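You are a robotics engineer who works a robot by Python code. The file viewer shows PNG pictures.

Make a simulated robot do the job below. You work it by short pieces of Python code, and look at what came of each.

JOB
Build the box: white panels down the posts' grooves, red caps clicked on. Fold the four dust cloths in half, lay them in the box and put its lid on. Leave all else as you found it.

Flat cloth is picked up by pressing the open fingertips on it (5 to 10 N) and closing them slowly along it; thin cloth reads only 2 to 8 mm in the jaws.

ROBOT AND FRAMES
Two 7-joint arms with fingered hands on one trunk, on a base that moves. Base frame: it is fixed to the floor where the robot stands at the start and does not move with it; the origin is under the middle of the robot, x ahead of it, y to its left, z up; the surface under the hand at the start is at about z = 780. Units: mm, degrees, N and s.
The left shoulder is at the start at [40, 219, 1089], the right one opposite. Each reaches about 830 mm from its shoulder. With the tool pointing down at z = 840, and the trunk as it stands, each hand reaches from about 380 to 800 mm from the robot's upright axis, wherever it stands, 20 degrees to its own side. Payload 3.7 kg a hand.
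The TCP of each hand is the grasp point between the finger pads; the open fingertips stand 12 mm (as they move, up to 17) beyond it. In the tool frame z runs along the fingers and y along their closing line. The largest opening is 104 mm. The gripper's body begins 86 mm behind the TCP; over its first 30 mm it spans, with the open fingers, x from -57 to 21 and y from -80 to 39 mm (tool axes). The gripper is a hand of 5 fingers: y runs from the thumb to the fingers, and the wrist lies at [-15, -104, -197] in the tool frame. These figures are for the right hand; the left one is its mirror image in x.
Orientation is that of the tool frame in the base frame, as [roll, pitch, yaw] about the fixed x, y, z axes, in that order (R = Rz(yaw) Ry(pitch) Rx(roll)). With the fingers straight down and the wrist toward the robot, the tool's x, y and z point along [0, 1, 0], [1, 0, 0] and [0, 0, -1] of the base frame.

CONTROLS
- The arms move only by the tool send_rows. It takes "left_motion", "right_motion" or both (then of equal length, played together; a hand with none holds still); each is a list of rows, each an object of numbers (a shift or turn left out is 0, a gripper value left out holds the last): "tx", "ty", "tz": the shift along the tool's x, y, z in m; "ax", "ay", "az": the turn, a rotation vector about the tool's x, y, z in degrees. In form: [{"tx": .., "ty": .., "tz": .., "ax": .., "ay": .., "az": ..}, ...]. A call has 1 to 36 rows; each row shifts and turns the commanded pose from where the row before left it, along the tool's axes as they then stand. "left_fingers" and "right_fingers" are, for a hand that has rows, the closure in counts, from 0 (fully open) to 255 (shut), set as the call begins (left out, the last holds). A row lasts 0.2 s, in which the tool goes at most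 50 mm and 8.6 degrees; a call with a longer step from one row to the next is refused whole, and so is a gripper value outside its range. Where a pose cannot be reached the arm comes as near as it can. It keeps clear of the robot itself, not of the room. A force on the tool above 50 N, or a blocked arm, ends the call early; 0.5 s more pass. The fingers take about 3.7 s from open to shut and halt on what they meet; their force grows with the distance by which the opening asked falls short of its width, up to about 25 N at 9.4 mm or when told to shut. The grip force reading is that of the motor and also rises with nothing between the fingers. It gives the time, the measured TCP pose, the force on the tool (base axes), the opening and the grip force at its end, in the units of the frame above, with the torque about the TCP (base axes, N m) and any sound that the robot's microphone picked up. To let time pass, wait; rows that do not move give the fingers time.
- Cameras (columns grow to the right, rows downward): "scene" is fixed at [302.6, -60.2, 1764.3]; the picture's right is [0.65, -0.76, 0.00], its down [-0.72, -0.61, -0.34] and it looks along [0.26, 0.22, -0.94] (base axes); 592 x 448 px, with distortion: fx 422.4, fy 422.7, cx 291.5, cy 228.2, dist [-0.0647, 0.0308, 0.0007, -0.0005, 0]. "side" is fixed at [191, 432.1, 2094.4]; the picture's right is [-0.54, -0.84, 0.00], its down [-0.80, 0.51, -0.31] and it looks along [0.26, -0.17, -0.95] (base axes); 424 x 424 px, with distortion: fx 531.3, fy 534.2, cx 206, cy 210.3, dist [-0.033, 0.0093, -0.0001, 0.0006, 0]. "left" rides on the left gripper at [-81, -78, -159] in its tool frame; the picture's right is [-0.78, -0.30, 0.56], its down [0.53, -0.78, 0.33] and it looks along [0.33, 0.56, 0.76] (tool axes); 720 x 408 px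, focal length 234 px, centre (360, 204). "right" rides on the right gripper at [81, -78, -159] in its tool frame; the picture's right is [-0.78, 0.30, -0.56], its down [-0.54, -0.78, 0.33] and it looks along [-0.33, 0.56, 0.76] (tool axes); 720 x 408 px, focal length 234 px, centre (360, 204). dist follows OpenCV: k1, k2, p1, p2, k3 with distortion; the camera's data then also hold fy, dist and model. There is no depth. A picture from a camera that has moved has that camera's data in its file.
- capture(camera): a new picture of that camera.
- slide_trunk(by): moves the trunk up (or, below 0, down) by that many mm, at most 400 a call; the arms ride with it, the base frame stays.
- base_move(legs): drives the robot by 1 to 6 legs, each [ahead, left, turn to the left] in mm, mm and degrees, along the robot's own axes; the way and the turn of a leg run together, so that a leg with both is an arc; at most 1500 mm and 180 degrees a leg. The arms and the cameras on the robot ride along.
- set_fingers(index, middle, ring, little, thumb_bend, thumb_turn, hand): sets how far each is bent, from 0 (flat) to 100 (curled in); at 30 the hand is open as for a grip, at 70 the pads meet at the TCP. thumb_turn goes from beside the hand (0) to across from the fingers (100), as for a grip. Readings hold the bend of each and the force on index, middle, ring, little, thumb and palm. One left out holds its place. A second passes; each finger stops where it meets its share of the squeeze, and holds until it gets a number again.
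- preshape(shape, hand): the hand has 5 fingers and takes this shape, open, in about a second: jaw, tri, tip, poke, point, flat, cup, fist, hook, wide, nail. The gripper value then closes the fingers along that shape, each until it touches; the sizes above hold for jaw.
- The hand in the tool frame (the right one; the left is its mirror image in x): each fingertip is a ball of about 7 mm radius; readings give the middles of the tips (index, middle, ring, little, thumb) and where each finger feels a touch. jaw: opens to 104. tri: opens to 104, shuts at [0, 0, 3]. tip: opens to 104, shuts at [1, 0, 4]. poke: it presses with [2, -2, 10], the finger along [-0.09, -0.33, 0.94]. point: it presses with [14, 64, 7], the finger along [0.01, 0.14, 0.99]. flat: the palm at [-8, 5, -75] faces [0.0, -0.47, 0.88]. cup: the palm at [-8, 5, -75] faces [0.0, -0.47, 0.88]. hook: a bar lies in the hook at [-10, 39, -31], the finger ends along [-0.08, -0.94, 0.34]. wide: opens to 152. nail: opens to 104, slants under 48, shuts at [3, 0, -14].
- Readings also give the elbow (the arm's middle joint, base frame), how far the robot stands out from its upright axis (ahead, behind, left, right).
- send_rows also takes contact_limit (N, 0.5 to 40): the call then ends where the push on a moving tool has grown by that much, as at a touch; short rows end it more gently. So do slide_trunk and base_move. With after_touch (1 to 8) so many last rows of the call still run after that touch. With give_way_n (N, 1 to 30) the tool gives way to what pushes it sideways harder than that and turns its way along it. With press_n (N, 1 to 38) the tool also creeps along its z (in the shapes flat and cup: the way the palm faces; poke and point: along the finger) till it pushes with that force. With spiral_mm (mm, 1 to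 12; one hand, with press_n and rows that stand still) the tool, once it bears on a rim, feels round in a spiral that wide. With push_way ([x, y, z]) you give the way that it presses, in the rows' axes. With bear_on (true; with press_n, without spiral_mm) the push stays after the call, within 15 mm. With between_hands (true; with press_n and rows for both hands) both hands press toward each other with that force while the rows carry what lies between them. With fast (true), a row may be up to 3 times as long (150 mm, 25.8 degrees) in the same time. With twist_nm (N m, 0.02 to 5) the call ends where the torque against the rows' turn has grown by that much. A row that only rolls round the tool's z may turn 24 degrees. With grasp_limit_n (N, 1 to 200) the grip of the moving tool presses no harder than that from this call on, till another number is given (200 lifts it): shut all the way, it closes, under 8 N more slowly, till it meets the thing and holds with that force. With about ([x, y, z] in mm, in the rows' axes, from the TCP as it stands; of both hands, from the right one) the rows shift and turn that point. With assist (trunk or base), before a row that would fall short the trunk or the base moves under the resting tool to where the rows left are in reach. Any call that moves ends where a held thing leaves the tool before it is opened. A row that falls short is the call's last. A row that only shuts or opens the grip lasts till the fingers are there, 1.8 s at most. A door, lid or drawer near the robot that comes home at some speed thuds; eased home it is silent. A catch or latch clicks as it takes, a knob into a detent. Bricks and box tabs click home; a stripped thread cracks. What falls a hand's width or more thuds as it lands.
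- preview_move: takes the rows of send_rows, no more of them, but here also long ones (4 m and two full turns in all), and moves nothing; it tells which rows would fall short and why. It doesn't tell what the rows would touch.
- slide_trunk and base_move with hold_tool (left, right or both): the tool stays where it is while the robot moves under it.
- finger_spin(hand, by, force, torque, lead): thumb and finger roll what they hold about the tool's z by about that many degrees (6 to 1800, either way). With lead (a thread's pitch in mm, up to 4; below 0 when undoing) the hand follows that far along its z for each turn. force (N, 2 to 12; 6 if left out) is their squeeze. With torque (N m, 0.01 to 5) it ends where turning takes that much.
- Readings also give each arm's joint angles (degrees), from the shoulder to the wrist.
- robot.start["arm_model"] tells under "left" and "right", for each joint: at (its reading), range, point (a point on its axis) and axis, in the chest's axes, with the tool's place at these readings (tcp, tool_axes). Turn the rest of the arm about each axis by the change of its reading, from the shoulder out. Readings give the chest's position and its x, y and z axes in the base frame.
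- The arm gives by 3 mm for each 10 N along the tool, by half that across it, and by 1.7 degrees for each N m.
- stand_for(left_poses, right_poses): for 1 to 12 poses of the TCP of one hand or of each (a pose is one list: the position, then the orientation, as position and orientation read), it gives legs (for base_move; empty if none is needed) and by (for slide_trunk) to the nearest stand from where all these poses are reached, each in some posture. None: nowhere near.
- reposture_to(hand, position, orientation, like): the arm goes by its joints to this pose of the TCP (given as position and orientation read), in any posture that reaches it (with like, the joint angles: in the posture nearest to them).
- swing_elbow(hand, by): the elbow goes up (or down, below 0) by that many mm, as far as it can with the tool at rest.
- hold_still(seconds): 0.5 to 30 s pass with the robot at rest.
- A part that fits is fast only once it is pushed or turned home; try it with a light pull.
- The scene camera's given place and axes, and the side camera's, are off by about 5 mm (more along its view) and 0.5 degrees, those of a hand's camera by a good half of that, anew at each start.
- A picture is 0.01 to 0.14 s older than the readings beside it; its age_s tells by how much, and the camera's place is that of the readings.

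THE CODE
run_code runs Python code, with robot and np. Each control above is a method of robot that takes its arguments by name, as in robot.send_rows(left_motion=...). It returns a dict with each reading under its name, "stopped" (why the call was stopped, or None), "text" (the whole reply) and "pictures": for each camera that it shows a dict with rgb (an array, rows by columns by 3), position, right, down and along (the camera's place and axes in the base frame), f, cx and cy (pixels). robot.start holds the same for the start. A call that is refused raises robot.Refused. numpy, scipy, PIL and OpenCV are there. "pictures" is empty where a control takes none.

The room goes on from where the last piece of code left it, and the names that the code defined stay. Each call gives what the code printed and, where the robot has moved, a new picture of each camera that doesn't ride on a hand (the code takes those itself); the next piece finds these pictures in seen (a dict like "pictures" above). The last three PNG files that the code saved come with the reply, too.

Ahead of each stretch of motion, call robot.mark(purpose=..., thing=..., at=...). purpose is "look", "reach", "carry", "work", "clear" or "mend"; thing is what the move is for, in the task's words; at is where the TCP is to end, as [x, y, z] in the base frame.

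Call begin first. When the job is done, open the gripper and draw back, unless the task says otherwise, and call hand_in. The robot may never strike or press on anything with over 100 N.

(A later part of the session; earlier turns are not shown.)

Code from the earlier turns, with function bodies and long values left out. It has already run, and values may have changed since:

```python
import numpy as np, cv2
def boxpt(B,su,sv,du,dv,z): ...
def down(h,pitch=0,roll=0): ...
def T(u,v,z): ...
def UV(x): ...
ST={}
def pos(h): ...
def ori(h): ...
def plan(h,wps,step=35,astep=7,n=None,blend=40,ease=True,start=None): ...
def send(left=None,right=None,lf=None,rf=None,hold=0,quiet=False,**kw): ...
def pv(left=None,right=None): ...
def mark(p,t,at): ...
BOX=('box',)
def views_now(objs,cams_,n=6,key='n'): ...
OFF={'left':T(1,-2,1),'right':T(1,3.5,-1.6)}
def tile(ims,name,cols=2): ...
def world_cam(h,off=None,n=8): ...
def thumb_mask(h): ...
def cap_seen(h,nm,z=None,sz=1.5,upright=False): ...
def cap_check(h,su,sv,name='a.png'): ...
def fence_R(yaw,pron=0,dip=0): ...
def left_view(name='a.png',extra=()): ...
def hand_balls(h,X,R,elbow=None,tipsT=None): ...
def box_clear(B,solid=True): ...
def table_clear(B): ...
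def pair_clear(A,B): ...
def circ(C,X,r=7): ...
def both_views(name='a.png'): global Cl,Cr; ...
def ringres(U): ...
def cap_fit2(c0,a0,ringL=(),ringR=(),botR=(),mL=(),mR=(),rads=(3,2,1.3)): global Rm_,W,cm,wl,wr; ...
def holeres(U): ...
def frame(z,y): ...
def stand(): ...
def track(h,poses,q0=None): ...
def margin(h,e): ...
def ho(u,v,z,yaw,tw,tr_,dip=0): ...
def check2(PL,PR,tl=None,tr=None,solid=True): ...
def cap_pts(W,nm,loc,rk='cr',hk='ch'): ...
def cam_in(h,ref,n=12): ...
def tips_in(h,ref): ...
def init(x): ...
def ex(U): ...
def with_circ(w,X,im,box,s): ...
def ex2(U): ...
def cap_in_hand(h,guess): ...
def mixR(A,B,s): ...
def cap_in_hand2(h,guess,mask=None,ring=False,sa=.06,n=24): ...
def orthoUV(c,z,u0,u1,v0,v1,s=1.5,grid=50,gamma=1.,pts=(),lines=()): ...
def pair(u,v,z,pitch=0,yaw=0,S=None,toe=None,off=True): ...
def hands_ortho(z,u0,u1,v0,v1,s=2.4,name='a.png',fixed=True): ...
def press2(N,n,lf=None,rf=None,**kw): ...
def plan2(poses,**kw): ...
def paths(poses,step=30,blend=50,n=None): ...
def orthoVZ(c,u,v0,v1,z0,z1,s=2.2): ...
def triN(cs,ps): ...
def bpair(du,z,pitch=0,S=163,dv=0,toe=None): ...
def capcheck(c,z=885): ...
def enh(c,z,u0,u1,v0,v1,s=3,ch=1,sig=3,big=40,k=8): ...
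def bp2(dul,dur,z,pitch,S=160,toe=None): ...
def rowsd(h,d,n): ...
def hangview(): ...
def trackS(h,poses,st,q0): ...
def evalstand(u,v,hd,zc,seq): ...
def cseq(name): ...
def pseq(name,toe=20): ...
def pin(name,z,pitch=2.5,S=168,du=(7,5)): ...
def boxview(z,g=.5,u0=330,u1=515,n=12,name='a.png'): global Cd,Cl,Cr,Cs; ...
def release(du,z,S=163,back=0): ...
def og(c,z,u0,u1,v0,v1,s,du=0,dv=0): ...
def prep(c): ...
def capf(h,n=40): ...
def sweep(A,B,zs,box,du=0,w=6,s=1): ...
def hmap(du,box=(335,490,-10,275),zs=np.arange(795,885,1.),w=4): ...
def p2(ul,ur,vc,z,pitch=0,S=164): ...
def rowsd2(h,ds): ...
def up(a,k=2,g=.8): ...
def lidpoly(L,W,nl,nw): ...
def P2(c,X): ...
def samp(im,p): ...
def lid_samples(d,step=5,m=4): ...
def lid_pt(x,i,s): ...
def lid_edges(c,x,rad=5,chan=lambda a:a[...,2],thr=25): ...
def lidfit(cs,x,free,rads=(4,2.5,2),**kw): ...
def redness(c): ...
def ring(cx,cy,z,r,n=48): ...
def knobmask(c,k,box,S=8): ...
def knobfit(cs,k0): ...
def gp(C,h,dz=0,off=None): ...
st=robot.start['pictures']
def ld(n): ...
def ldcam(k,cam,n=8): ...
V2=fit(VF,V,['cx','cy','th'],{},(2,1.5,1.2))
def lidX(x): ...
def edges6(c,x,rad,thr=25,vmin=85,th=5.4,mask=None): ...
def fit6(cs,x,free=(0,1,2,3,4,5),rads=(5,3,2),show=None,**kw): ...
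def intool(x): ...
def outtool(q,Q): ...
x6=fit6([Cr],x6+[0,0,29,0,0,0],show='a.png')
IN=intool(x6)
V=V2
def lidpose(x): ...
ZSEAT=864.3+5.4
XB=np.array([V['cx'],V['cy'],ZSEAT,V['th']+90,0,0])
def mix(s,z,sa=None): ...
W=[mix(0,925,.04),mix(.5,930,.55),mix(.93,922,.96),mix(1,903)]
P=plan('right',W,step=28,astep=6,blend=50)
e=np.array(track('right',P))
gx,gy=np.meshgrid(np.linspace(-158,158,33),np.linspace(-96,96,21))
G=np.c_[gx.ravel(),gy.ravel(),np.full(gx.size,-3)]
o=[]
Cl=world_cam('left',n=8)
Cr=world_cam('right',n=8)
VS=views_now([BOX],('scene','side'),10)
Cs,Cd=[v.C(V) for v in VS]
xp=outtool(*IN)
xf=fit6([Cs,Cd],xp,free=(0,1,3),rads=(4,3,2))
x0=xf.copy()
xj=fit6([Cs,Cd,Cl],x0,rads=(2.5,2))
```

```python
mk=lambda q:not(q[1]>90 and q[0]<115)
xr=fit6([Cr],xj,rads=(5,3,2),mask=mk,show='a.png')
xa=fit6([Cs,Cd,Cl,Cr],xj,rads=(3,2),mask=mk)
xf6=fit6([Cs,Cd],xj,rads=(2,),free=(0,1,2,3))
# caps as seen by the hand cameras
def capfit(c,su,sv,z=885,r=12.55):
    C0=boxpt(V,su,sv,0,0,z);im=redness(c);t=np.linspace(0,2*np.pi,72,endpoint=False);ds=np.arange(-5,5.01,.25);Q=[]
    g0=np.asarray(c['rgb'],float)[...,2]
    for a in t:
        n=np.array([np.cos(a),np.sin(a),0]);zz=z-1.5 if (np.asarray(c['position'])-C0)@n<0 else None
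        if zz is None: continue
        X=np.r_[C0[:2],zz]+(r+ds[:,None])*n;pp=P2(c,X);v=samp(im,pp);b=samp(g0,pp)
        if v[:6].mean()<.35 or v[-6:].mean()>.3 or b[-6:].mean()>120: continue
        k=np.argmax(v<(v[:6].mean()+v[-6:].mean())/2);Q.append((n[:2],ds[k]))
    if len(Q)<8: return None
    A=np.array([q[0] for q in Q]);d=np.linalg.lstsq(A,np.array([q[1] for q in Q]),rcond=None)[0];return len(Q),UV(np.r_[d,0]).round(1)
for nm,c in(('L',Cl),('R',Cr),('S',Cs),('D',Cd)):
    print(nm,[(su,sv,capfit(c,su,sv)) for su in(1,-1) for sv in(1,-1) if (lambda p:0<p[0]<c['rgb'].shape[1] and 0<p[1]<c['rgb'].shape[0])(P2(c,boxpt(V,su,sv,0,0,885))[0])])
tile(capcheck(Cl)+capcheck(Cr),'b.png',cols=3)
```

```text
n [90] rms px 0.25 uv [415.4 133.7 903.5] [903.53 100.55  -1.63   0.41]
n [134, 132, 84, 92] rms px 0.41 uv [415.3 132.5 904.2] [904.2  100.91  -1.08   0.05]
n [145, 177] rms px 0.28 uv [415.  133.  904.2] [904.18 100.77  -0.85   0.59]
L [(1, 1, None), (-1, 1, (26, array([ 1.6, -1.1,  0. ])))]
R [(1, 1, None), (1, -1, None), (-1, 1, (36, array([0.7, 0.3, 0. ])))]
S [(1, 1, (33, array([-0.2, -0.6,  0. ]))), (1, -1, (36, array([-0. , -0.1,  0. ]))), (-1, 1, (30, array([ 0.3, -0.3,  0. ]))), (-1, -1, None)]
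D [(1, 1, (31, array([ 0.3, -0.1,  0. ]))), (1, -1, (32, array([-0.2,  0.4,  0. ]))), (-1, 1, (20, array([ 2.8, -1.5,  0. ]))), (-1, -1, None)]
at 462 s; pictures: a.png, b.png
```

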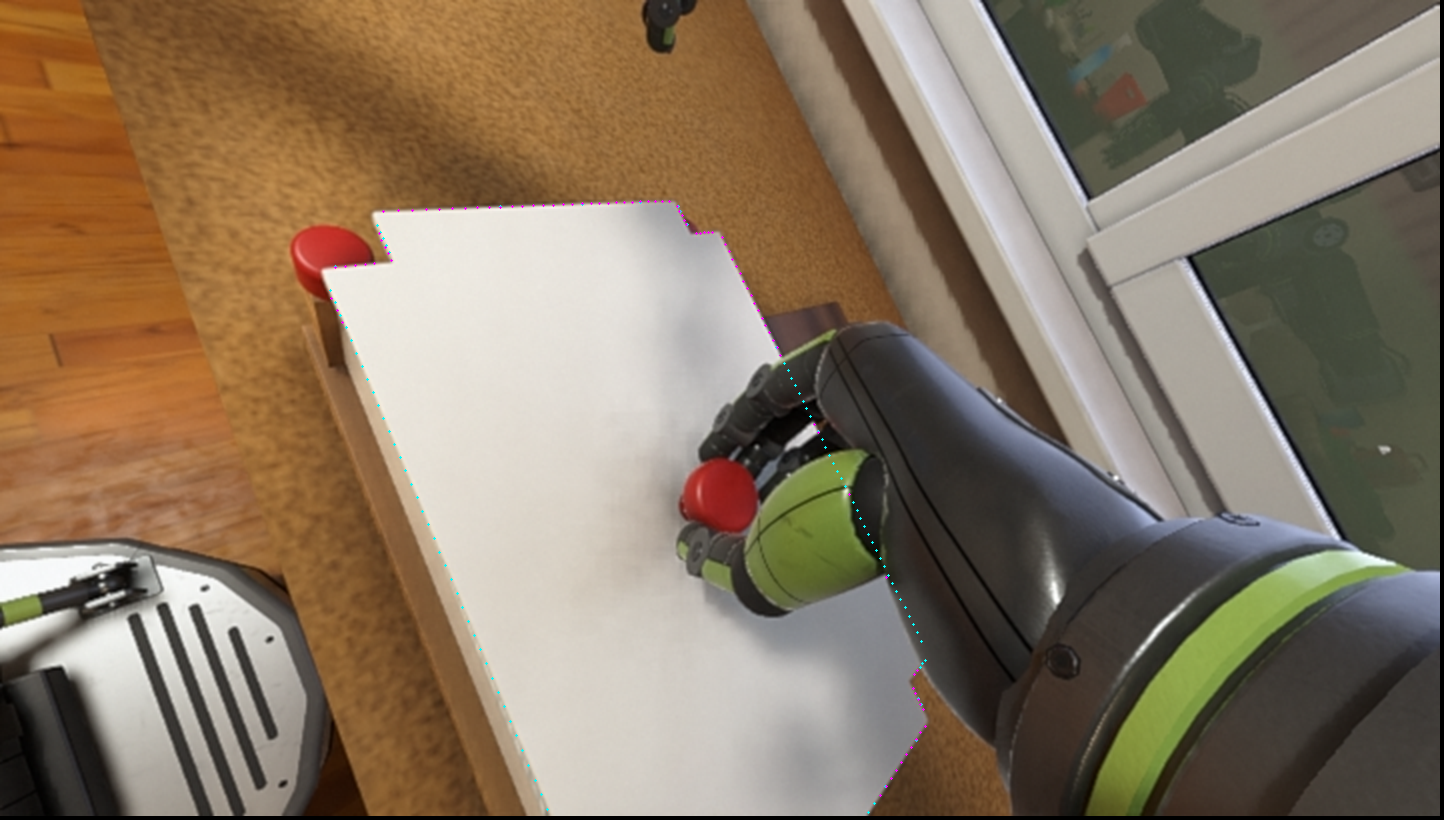

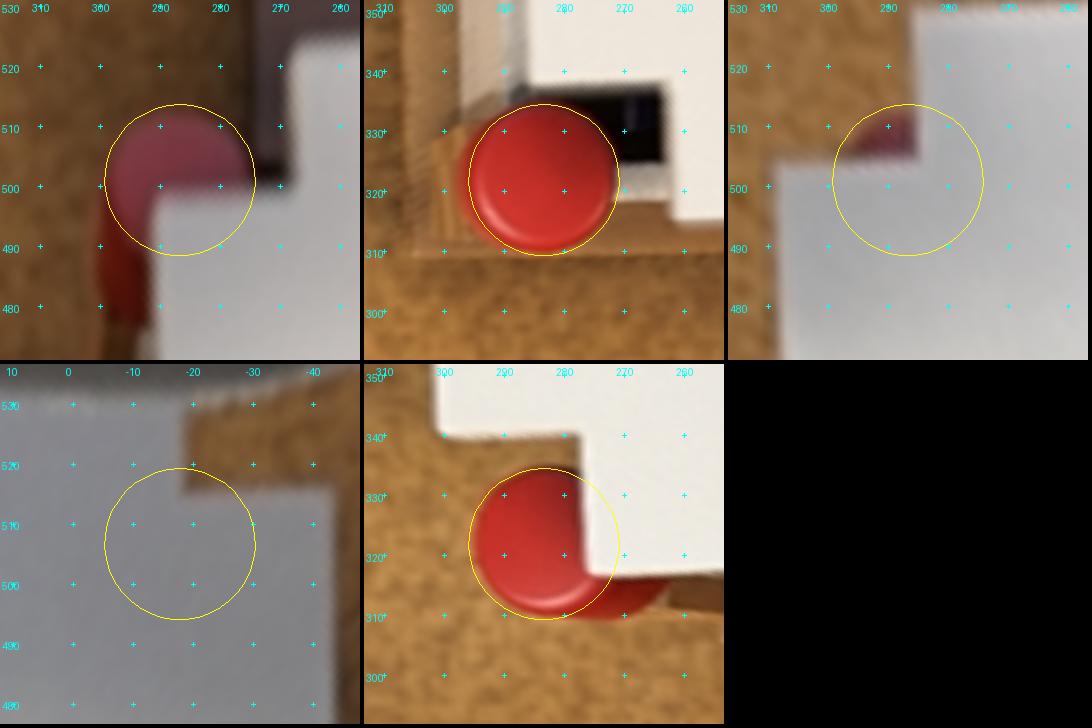

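```python
xn=np.r_[T(415.0,133.1,904),100.75,-1.4,.5]
IN=intool(xn)
def atz(z,s=1):
    y=xn*(1-s)+XB*s;y[2]=z;return lidpose(y)
P=[atz(902,.35),atz(899,.75),atz(895.5)]+[atz(z) for z in list(np.arange(891.5,875,-4))+[873.5,872,871,870,869,868,867,866]]
print(len(P),P[-1][0])
mark('carry','lid',atz(ZSEAT)[0])
r=send(right=P,contact_limit=3)
print(ST['right_fingertips'],ST.get('right_touch'))
Cl=world_cam('left',n=8);Cr=world_cam('right',n=8);VS=views_now([BOX],('scene','side'),10);Cs,Cd=[v.C(V) for v in VS]
xp=outtool(*IN);print('pred',UV(xp[:3]).round(1),xp[2:].round(2))
xr=fit6([Cr],xp,rads=(3,2));xl=fit6([Cl],xp,rads=(3,2));xf=fit6([Cs,Cd],xp,rads=(3,2))
tile([up(Cl['rgb']),up(Cr['rgb'])],'a.png',cols=1)
tile([orthoUV(c,870,300,530,-45,310,2.6,gamma=1) for c in(Cl,Cr,Cs,Cd)],'b.png')
```

```text
16 [385.58 195.29 892.19]
STOPPED: stopped in row 14 (right hand): the force on the tool changed by as much as was asked; the commanded pose now lies on the row's line, as far along as the tool got
t=465.8 right p=[385.6 195.9 896.8] uv=[411.5  133.17] head=47.84 z=[-0.037, -0.004, -0.999] F=[0.0, 0.4, -1.8] M=[-0.07, -0.01, -0.03] w=22.4 gf=18.1 ff=[8.6, 6.9, 0.0, 0.1, 14.6, 0.1] q=[87.6, 30.3, -85.0, 112.7, -115.8, 68.8, -130.4]
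  > right_touch: [[3.7, 13.7, 3.4], [-9.4, 14.9, 2.7], -, -, [-1.0, -14.9, 2.9]]
  > right joints allow a turn about the tool's z of: [340.0, -20.0]
  > stopped in row 14 (right hand): the force on the tool changed by as much as was asked; the commanded pose now lies on the row's line, as far along as the tool got
  elbow right [ 294.92 -234.02 1076.  ]
[[6.2, 18.7, 3.9], [-10.9, 19.0, 3.7], [-27.6, 14.1, -0.1], [-43.6, 16.4, -12.6], [0.0, -19.5, 4.0]] [[3.7, 13.7, 3.4], [-9.4, 14.9, 2.7], None, None, [-1.0, -14.9, 2.9]]
pred [414.5 133.5 870.6] [870.61 100.16  -0.13  -0.16]
n [127] rms px 0.41 uv [414.3 134.1 870.2] [870.18  99.86  -0.44  -0.2 ]
n [103] rms px 0.21 uv [415.1 132.6 873.7] [873.7  100.14   1.45   0.31]
n [148, 180] rms px 0.23 uv [414.4 134.2 870.1] [870.09 100.03  -0.07   0.58]
at 467 s; pictures: scene, side, a.png, b.png
```

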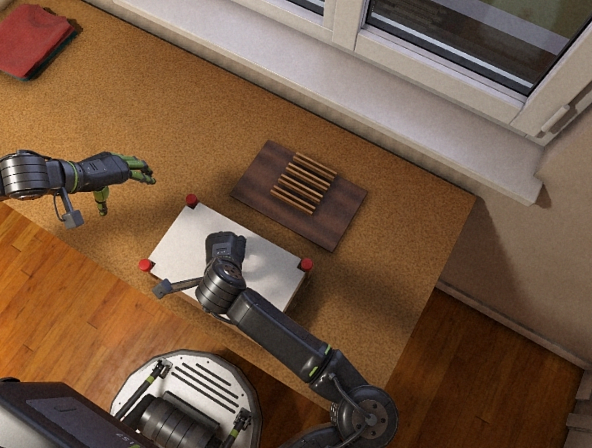

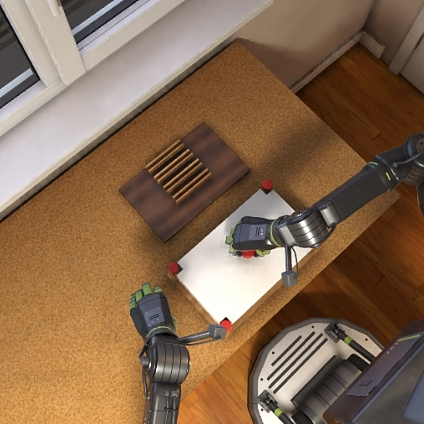

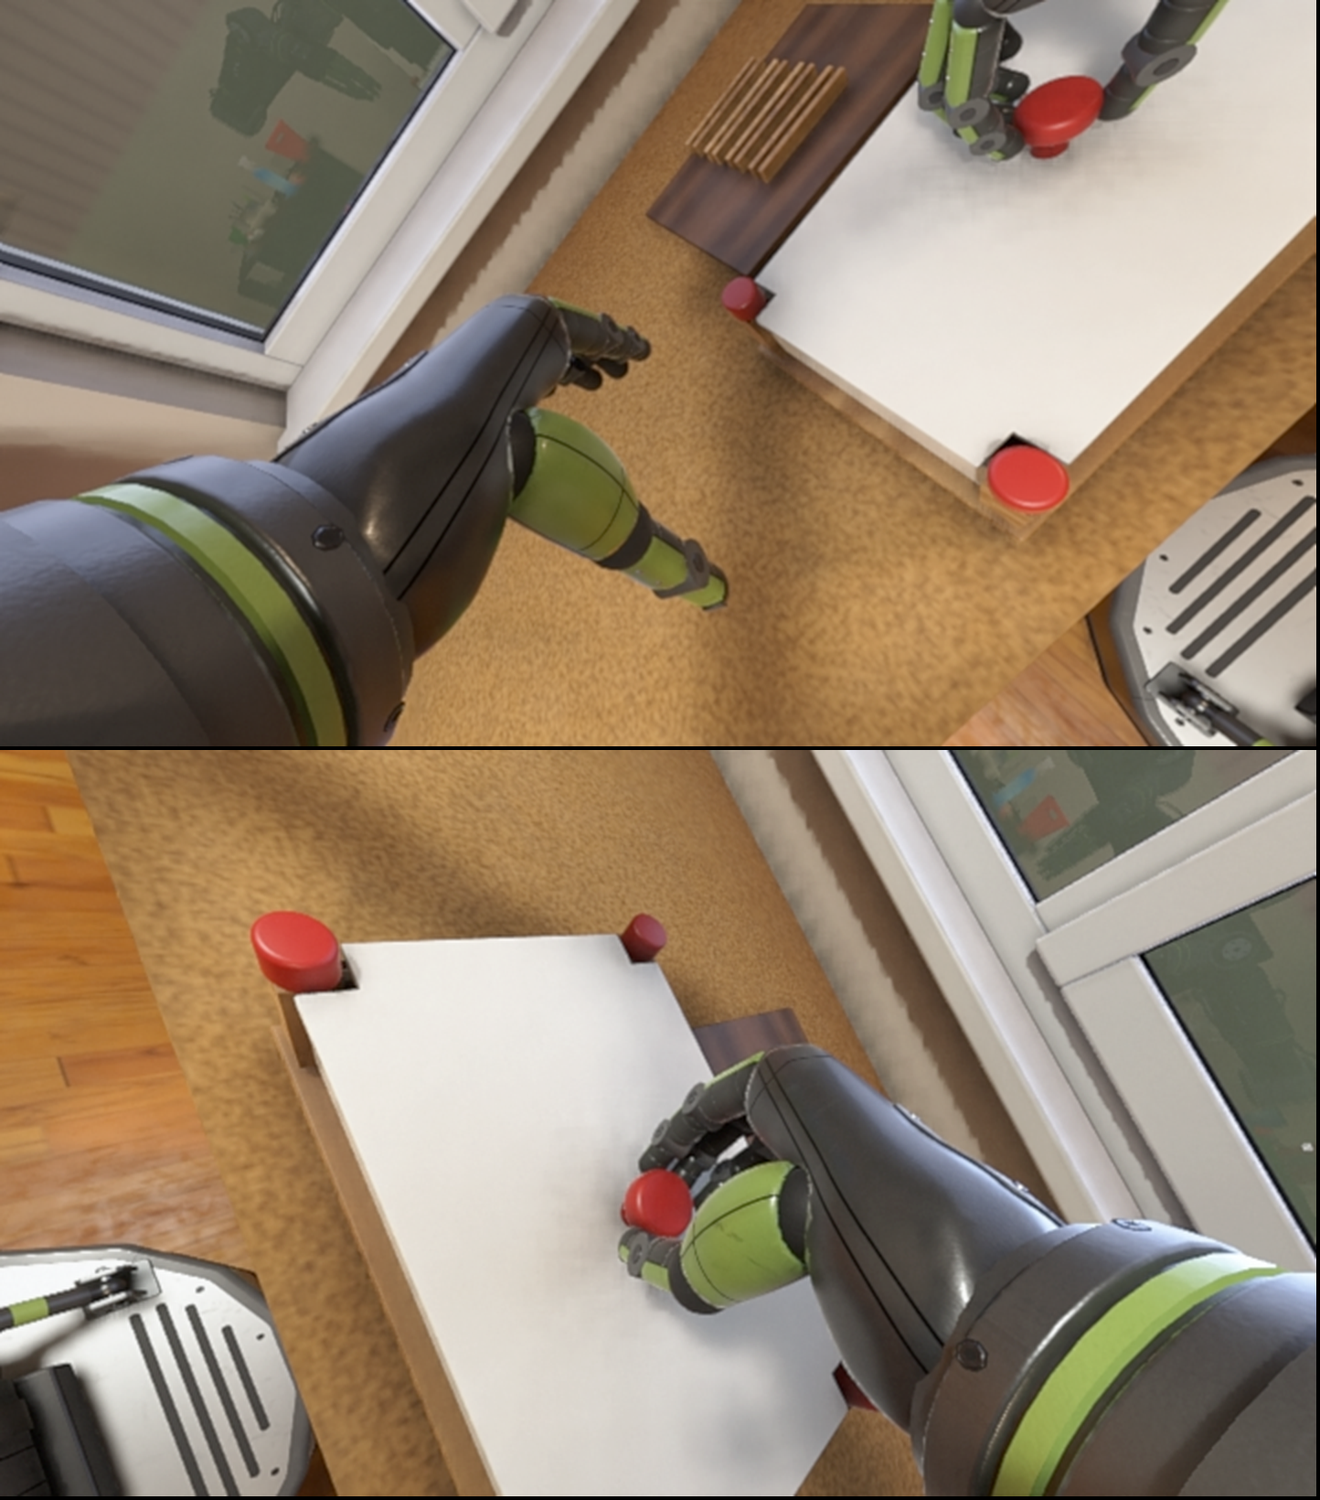

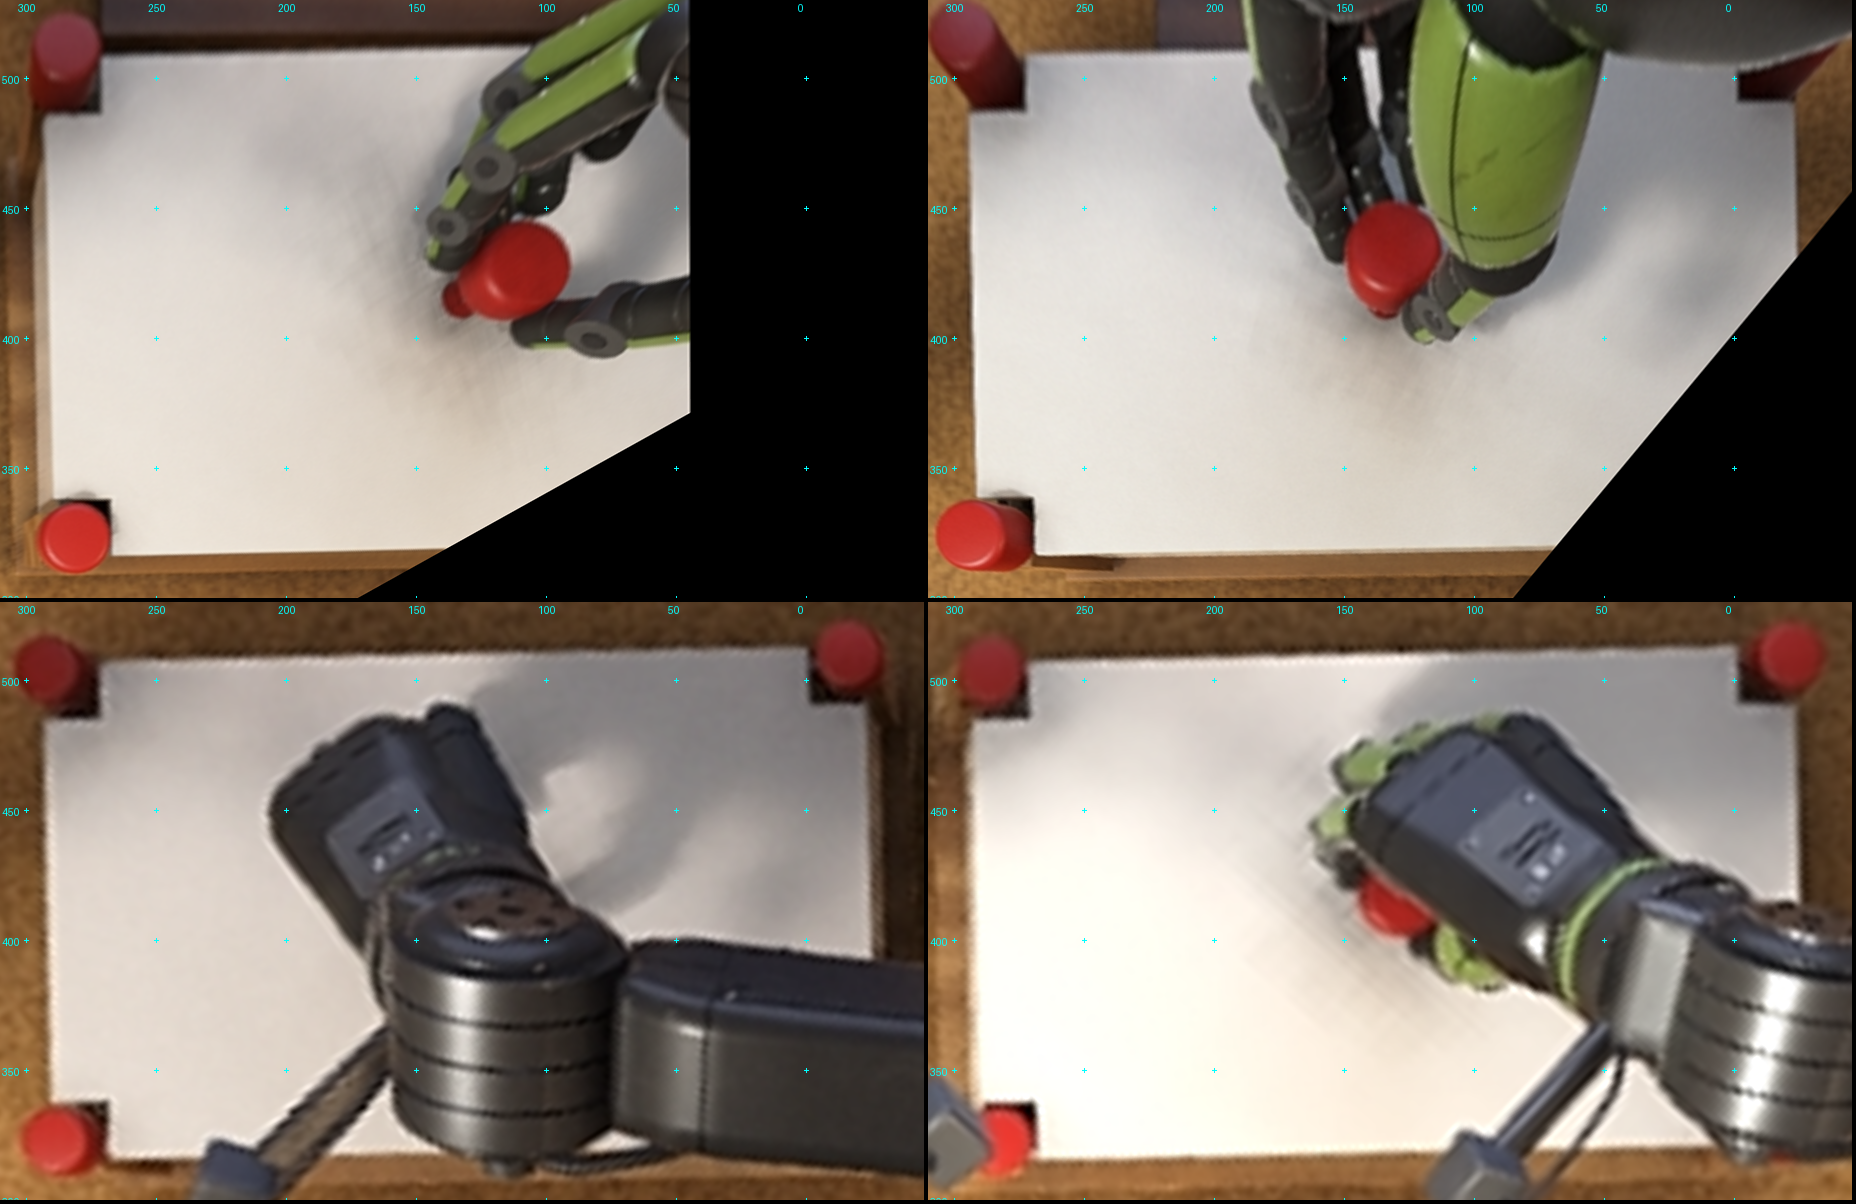

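```python
p0=pos('right').copy();R0=ori('right').copy()
mark('work','lid',p0-[0,0,2])
r=send(right=[(p0-[0,0,1.1],R0),(p0-[0,0,2.2],R0)],hold=1)
print(pos('right')-p0)
Cr=world_cam('right',n=6);VS=views_now([BOX],('scene','side'),8);Cs,Cd=[v.C(V) for v in VS]
xr=fit6([Cr],xp,rads=(3,2));xf=fit6([Cs,Cd],xp,rads=(3,2))
```

```text
t=467.9 right p=[385.2 195.6 896.4] uv=[411.06 132.93] head=47.84 z=[-0.037, -0.004, -0.999] F=[-0.4, 0.7, 1.9] M=[-0.1, 0.01, -0.04] w=22.4 gf=17.7 ff=[8.6, 6.7, 0.0, 0.0, 15.4, 0.0] q=[87.5, 30.3, -85.1, 112.7, -115.9, 68.7, -130.4]
  > right_touch: [[4.4, 14.5, 2.7], [-9.0, 15.1, 1.9], -, -, [-1.3, -15.0, 3.5]]
  > right joints allow a turn about the tool's z of: [340.0, -20.0]
  elbow right [ 294.85 -235.12 1075.9 ]
[-0.4 -0.3 -0.4]
n [126] rms px 0.36 uv [414.1 134.1 870.2] [870.22  99.86  -0.38  -0.13]
n [149, 177] rms px 0.26 uv [414.  134.1 870. ] [869.96 100.    -0.29   0.6 ]
at 468 s; pictures: scene, side
```

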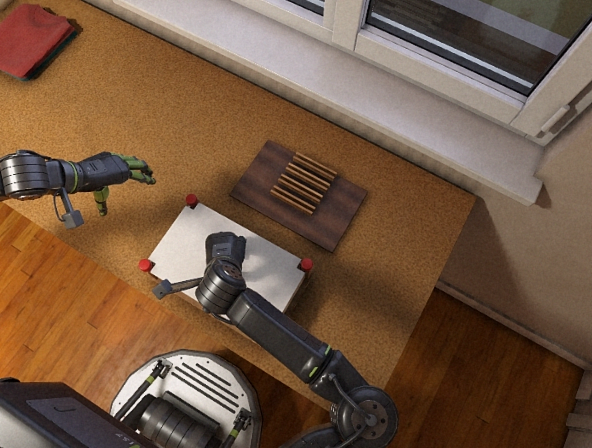

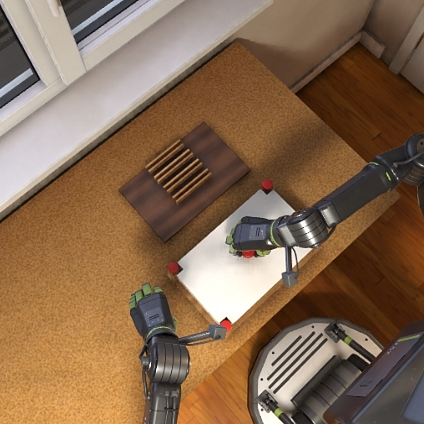

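```python
p0=pos('right').copy();R0=ori('right').copy()
W=[(p0+[0,0,62],R0),(T(410,-125,975),down(22))]
P=[(p0+[0,0,z],R0) for z in(0,.3,.8,2)];P+=plan('right',W,step=32,blend=35,start=P[-1])
e=np.array(track('right',P));print(len(P),e[:,3].max(),e[:,2].min())
mark('clear','lid',W[-1][0])
r=send(right=P,rf=0)
Cl=world_cam('left',n=8);Cr=world_cam('right',n=8)
VF=views_now([BOX],('scene','side'),12);Cs,Cd=[v.C(V) for v in VF]
xf=fit6([Cs,Cd],xp,rads=(3,2))
for nm,c in(('S',Cs),('D',Cd)): print(nm,[(su,sv,capfit(c,su,sv)) for su in(1,-1) for sv in(1,-1)])
tile([up(Cl['rgb']),up(Cr['rgb'])],'a.png',cols=1)
tile([orthoUV(c,870,290,540,-55,320,2.5,gamma=1) for c in(Cs,Cd)],'b.png')
tile([up(st['scene']['rgb'],2,1),up(Cs['rgb'],2,1)],'c.png')
```

```text
16 2.2094612119882099e-13 1075.22910975605
t=474.4 right p=[424.4 -61.2 973.3] uv=[ 409.6  -126.84] head=21.80 z=[-0.0, 0.006, -1.0] F=[-0.2, 0.7, -0.2] M=[-0.08, -0.03, -0.05] w=98.0 gf=0.0 ff=[0.0, 0.0, 0.0, 0.1, 0.0, 0.1] q=[92.6, 71.1, -75.0, 124.2, -104.4, 76.4, -136.5]
  > right joints allow a turn about the tool's z of: [320.0, -20.0]
  elbow right [ 136.55 -390.16 1097.1 ]
n [204, 204] rms px 0.18 uv [414.  134.4 870.2] [870.24  99.8    0.23   0.63]
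S [(1, 1, (36, array([ 0.1, -0.8,  0. ]))), (1, -1, (30, array([0.8, 0.2, 0. ]))), (-1, 1, (34, array([ 0.3, -0.2,  0. ]))), (-1, -1, (17, array([2.3, 2.2, 0. ])))]
D [(1, 1, (29, array([ 0.3, -0.2,  0. ]))), (1, -1, (36, array([ 0.2, -0.5,  0. ]))), (-1, 1, (12, array([ 2.7, -1.7,  0. ]))), (-1, -1, (34, array([ 0.6, -0.1,  0. ])))]
at 476 s; pictures: scene, side, a.png, b.png, c.png
```

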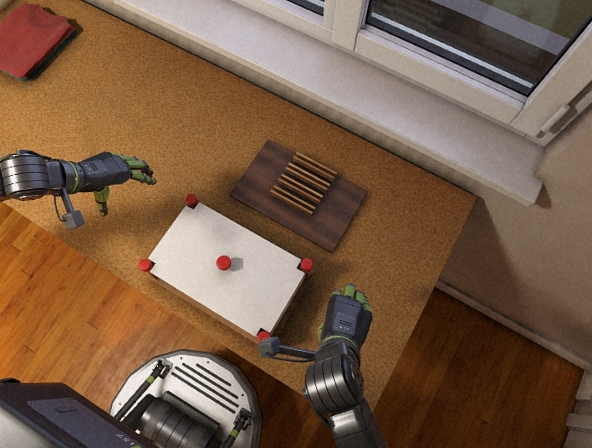

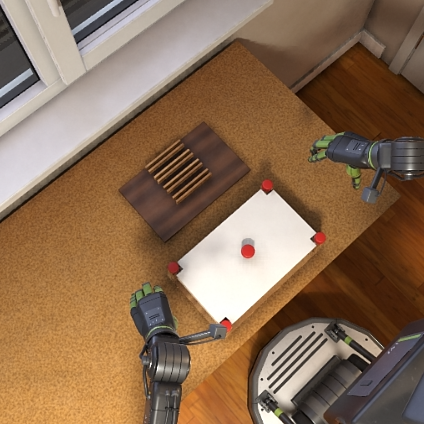

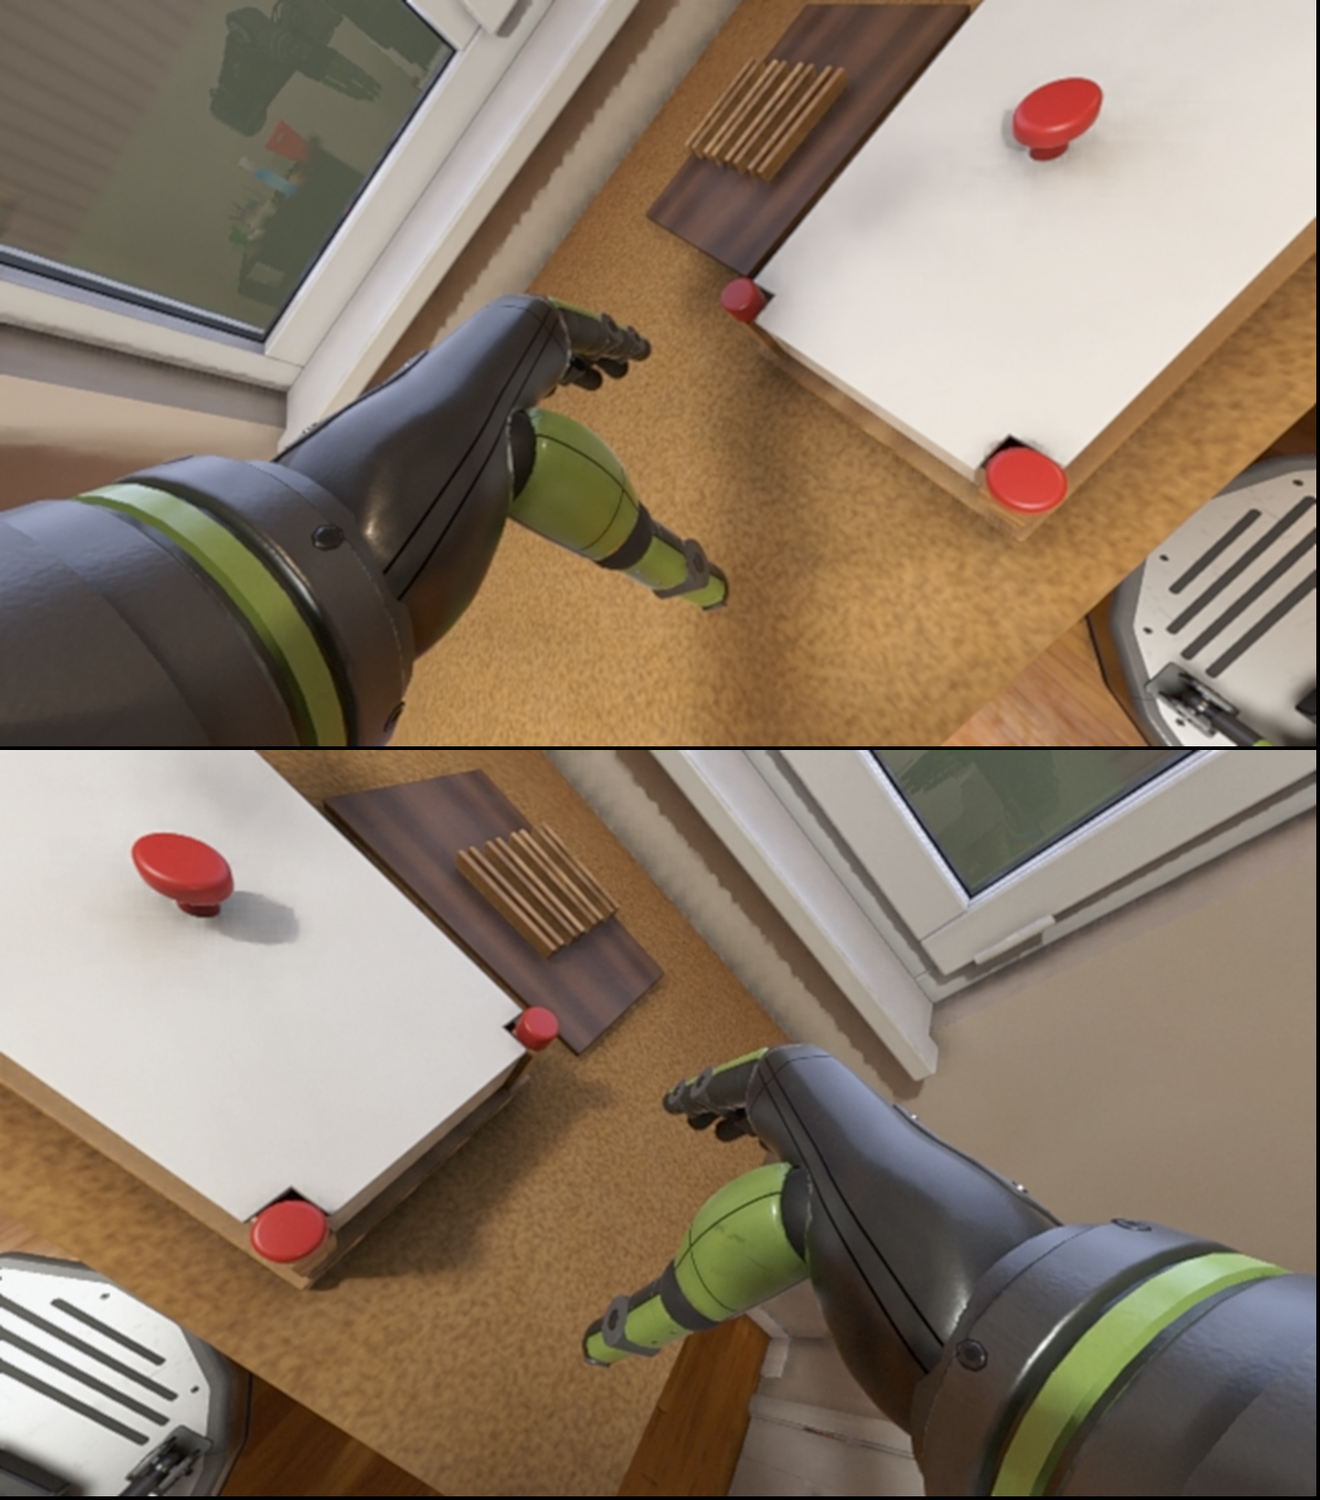

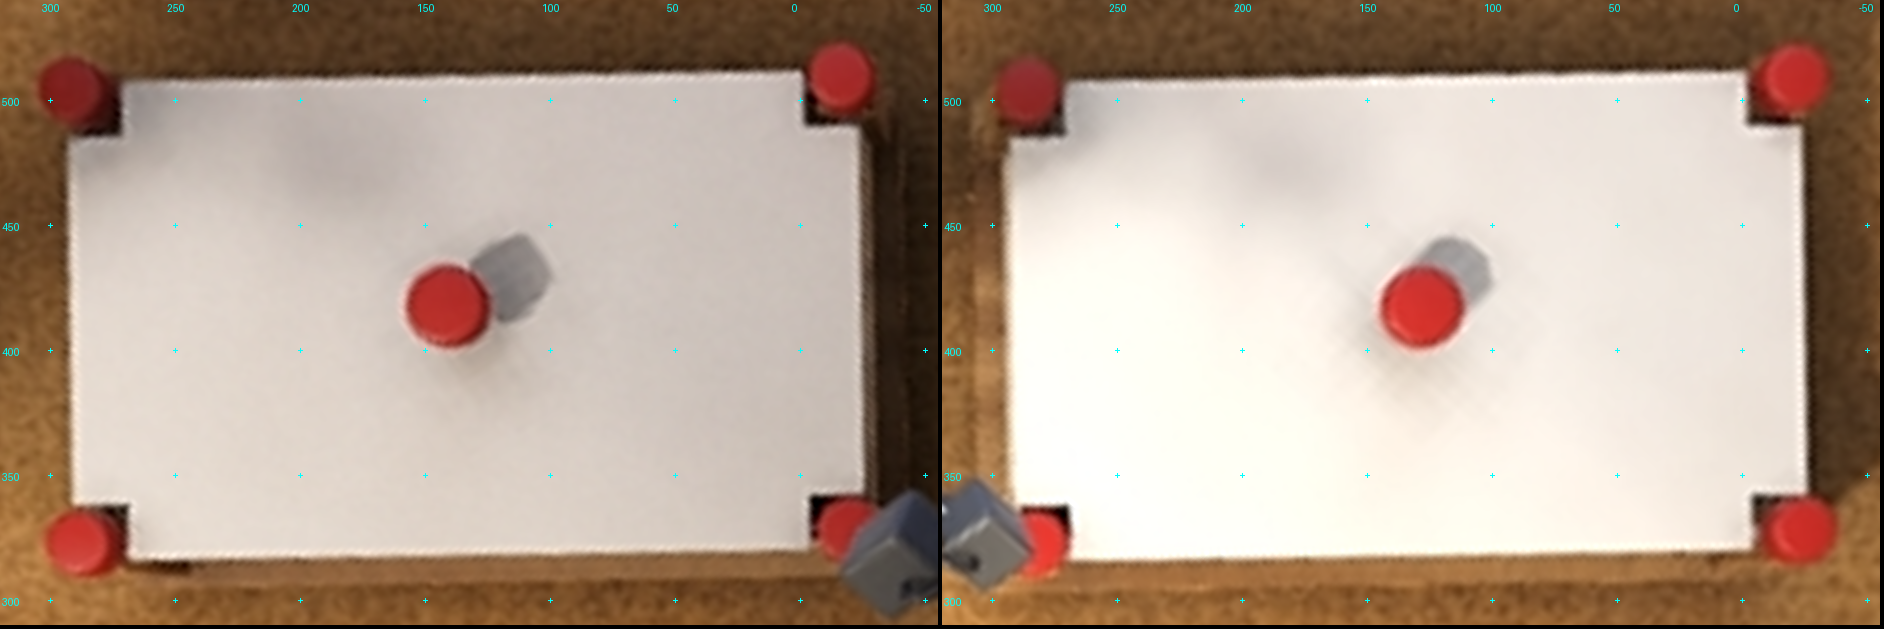

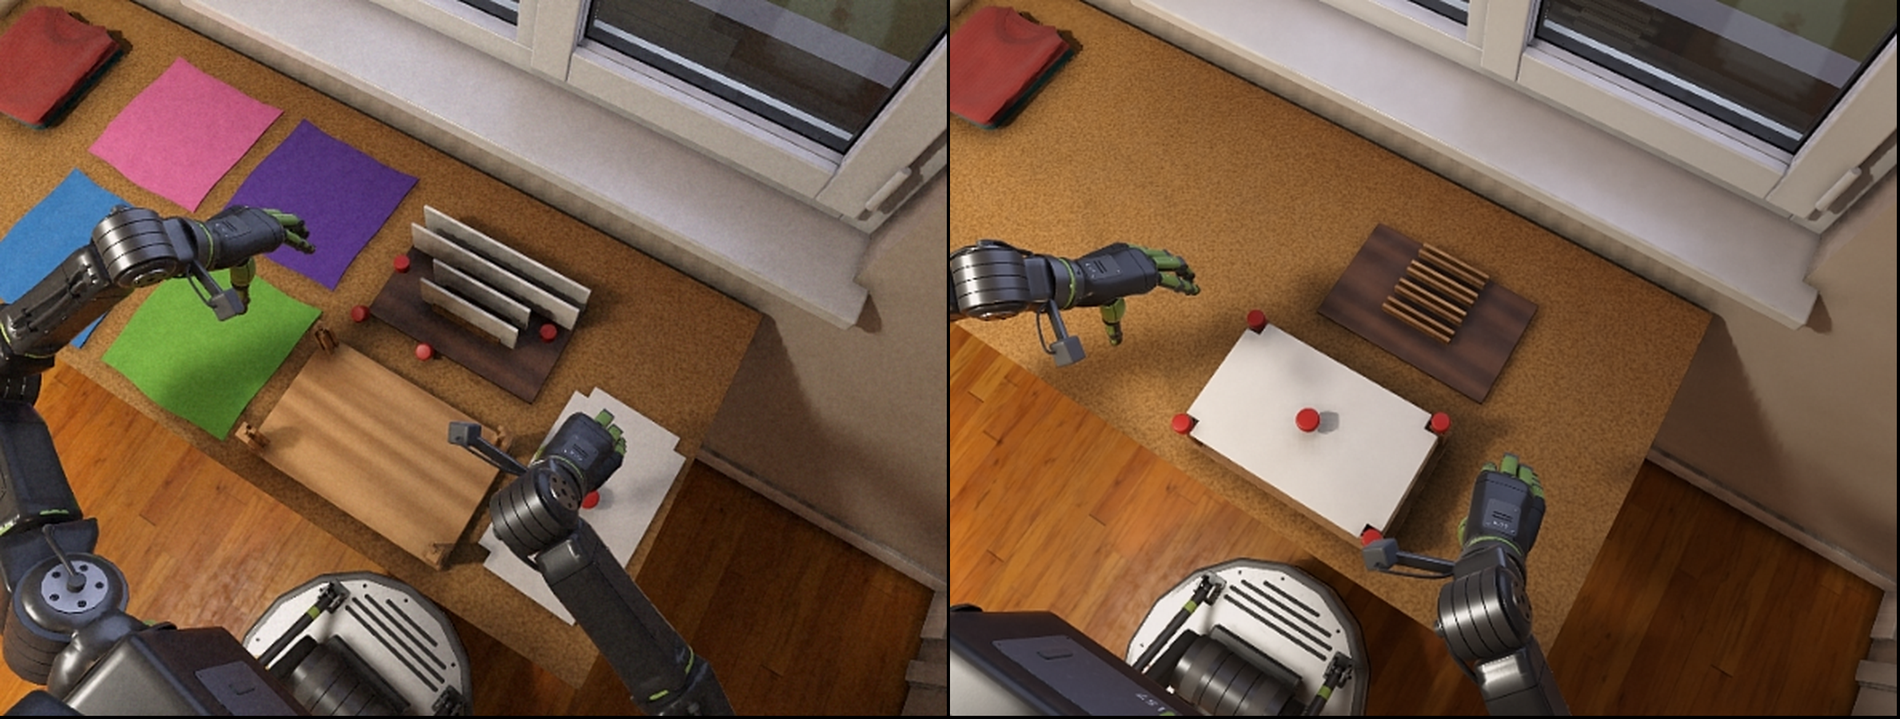

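Request:
hand_in()

```text
Handed in.
```

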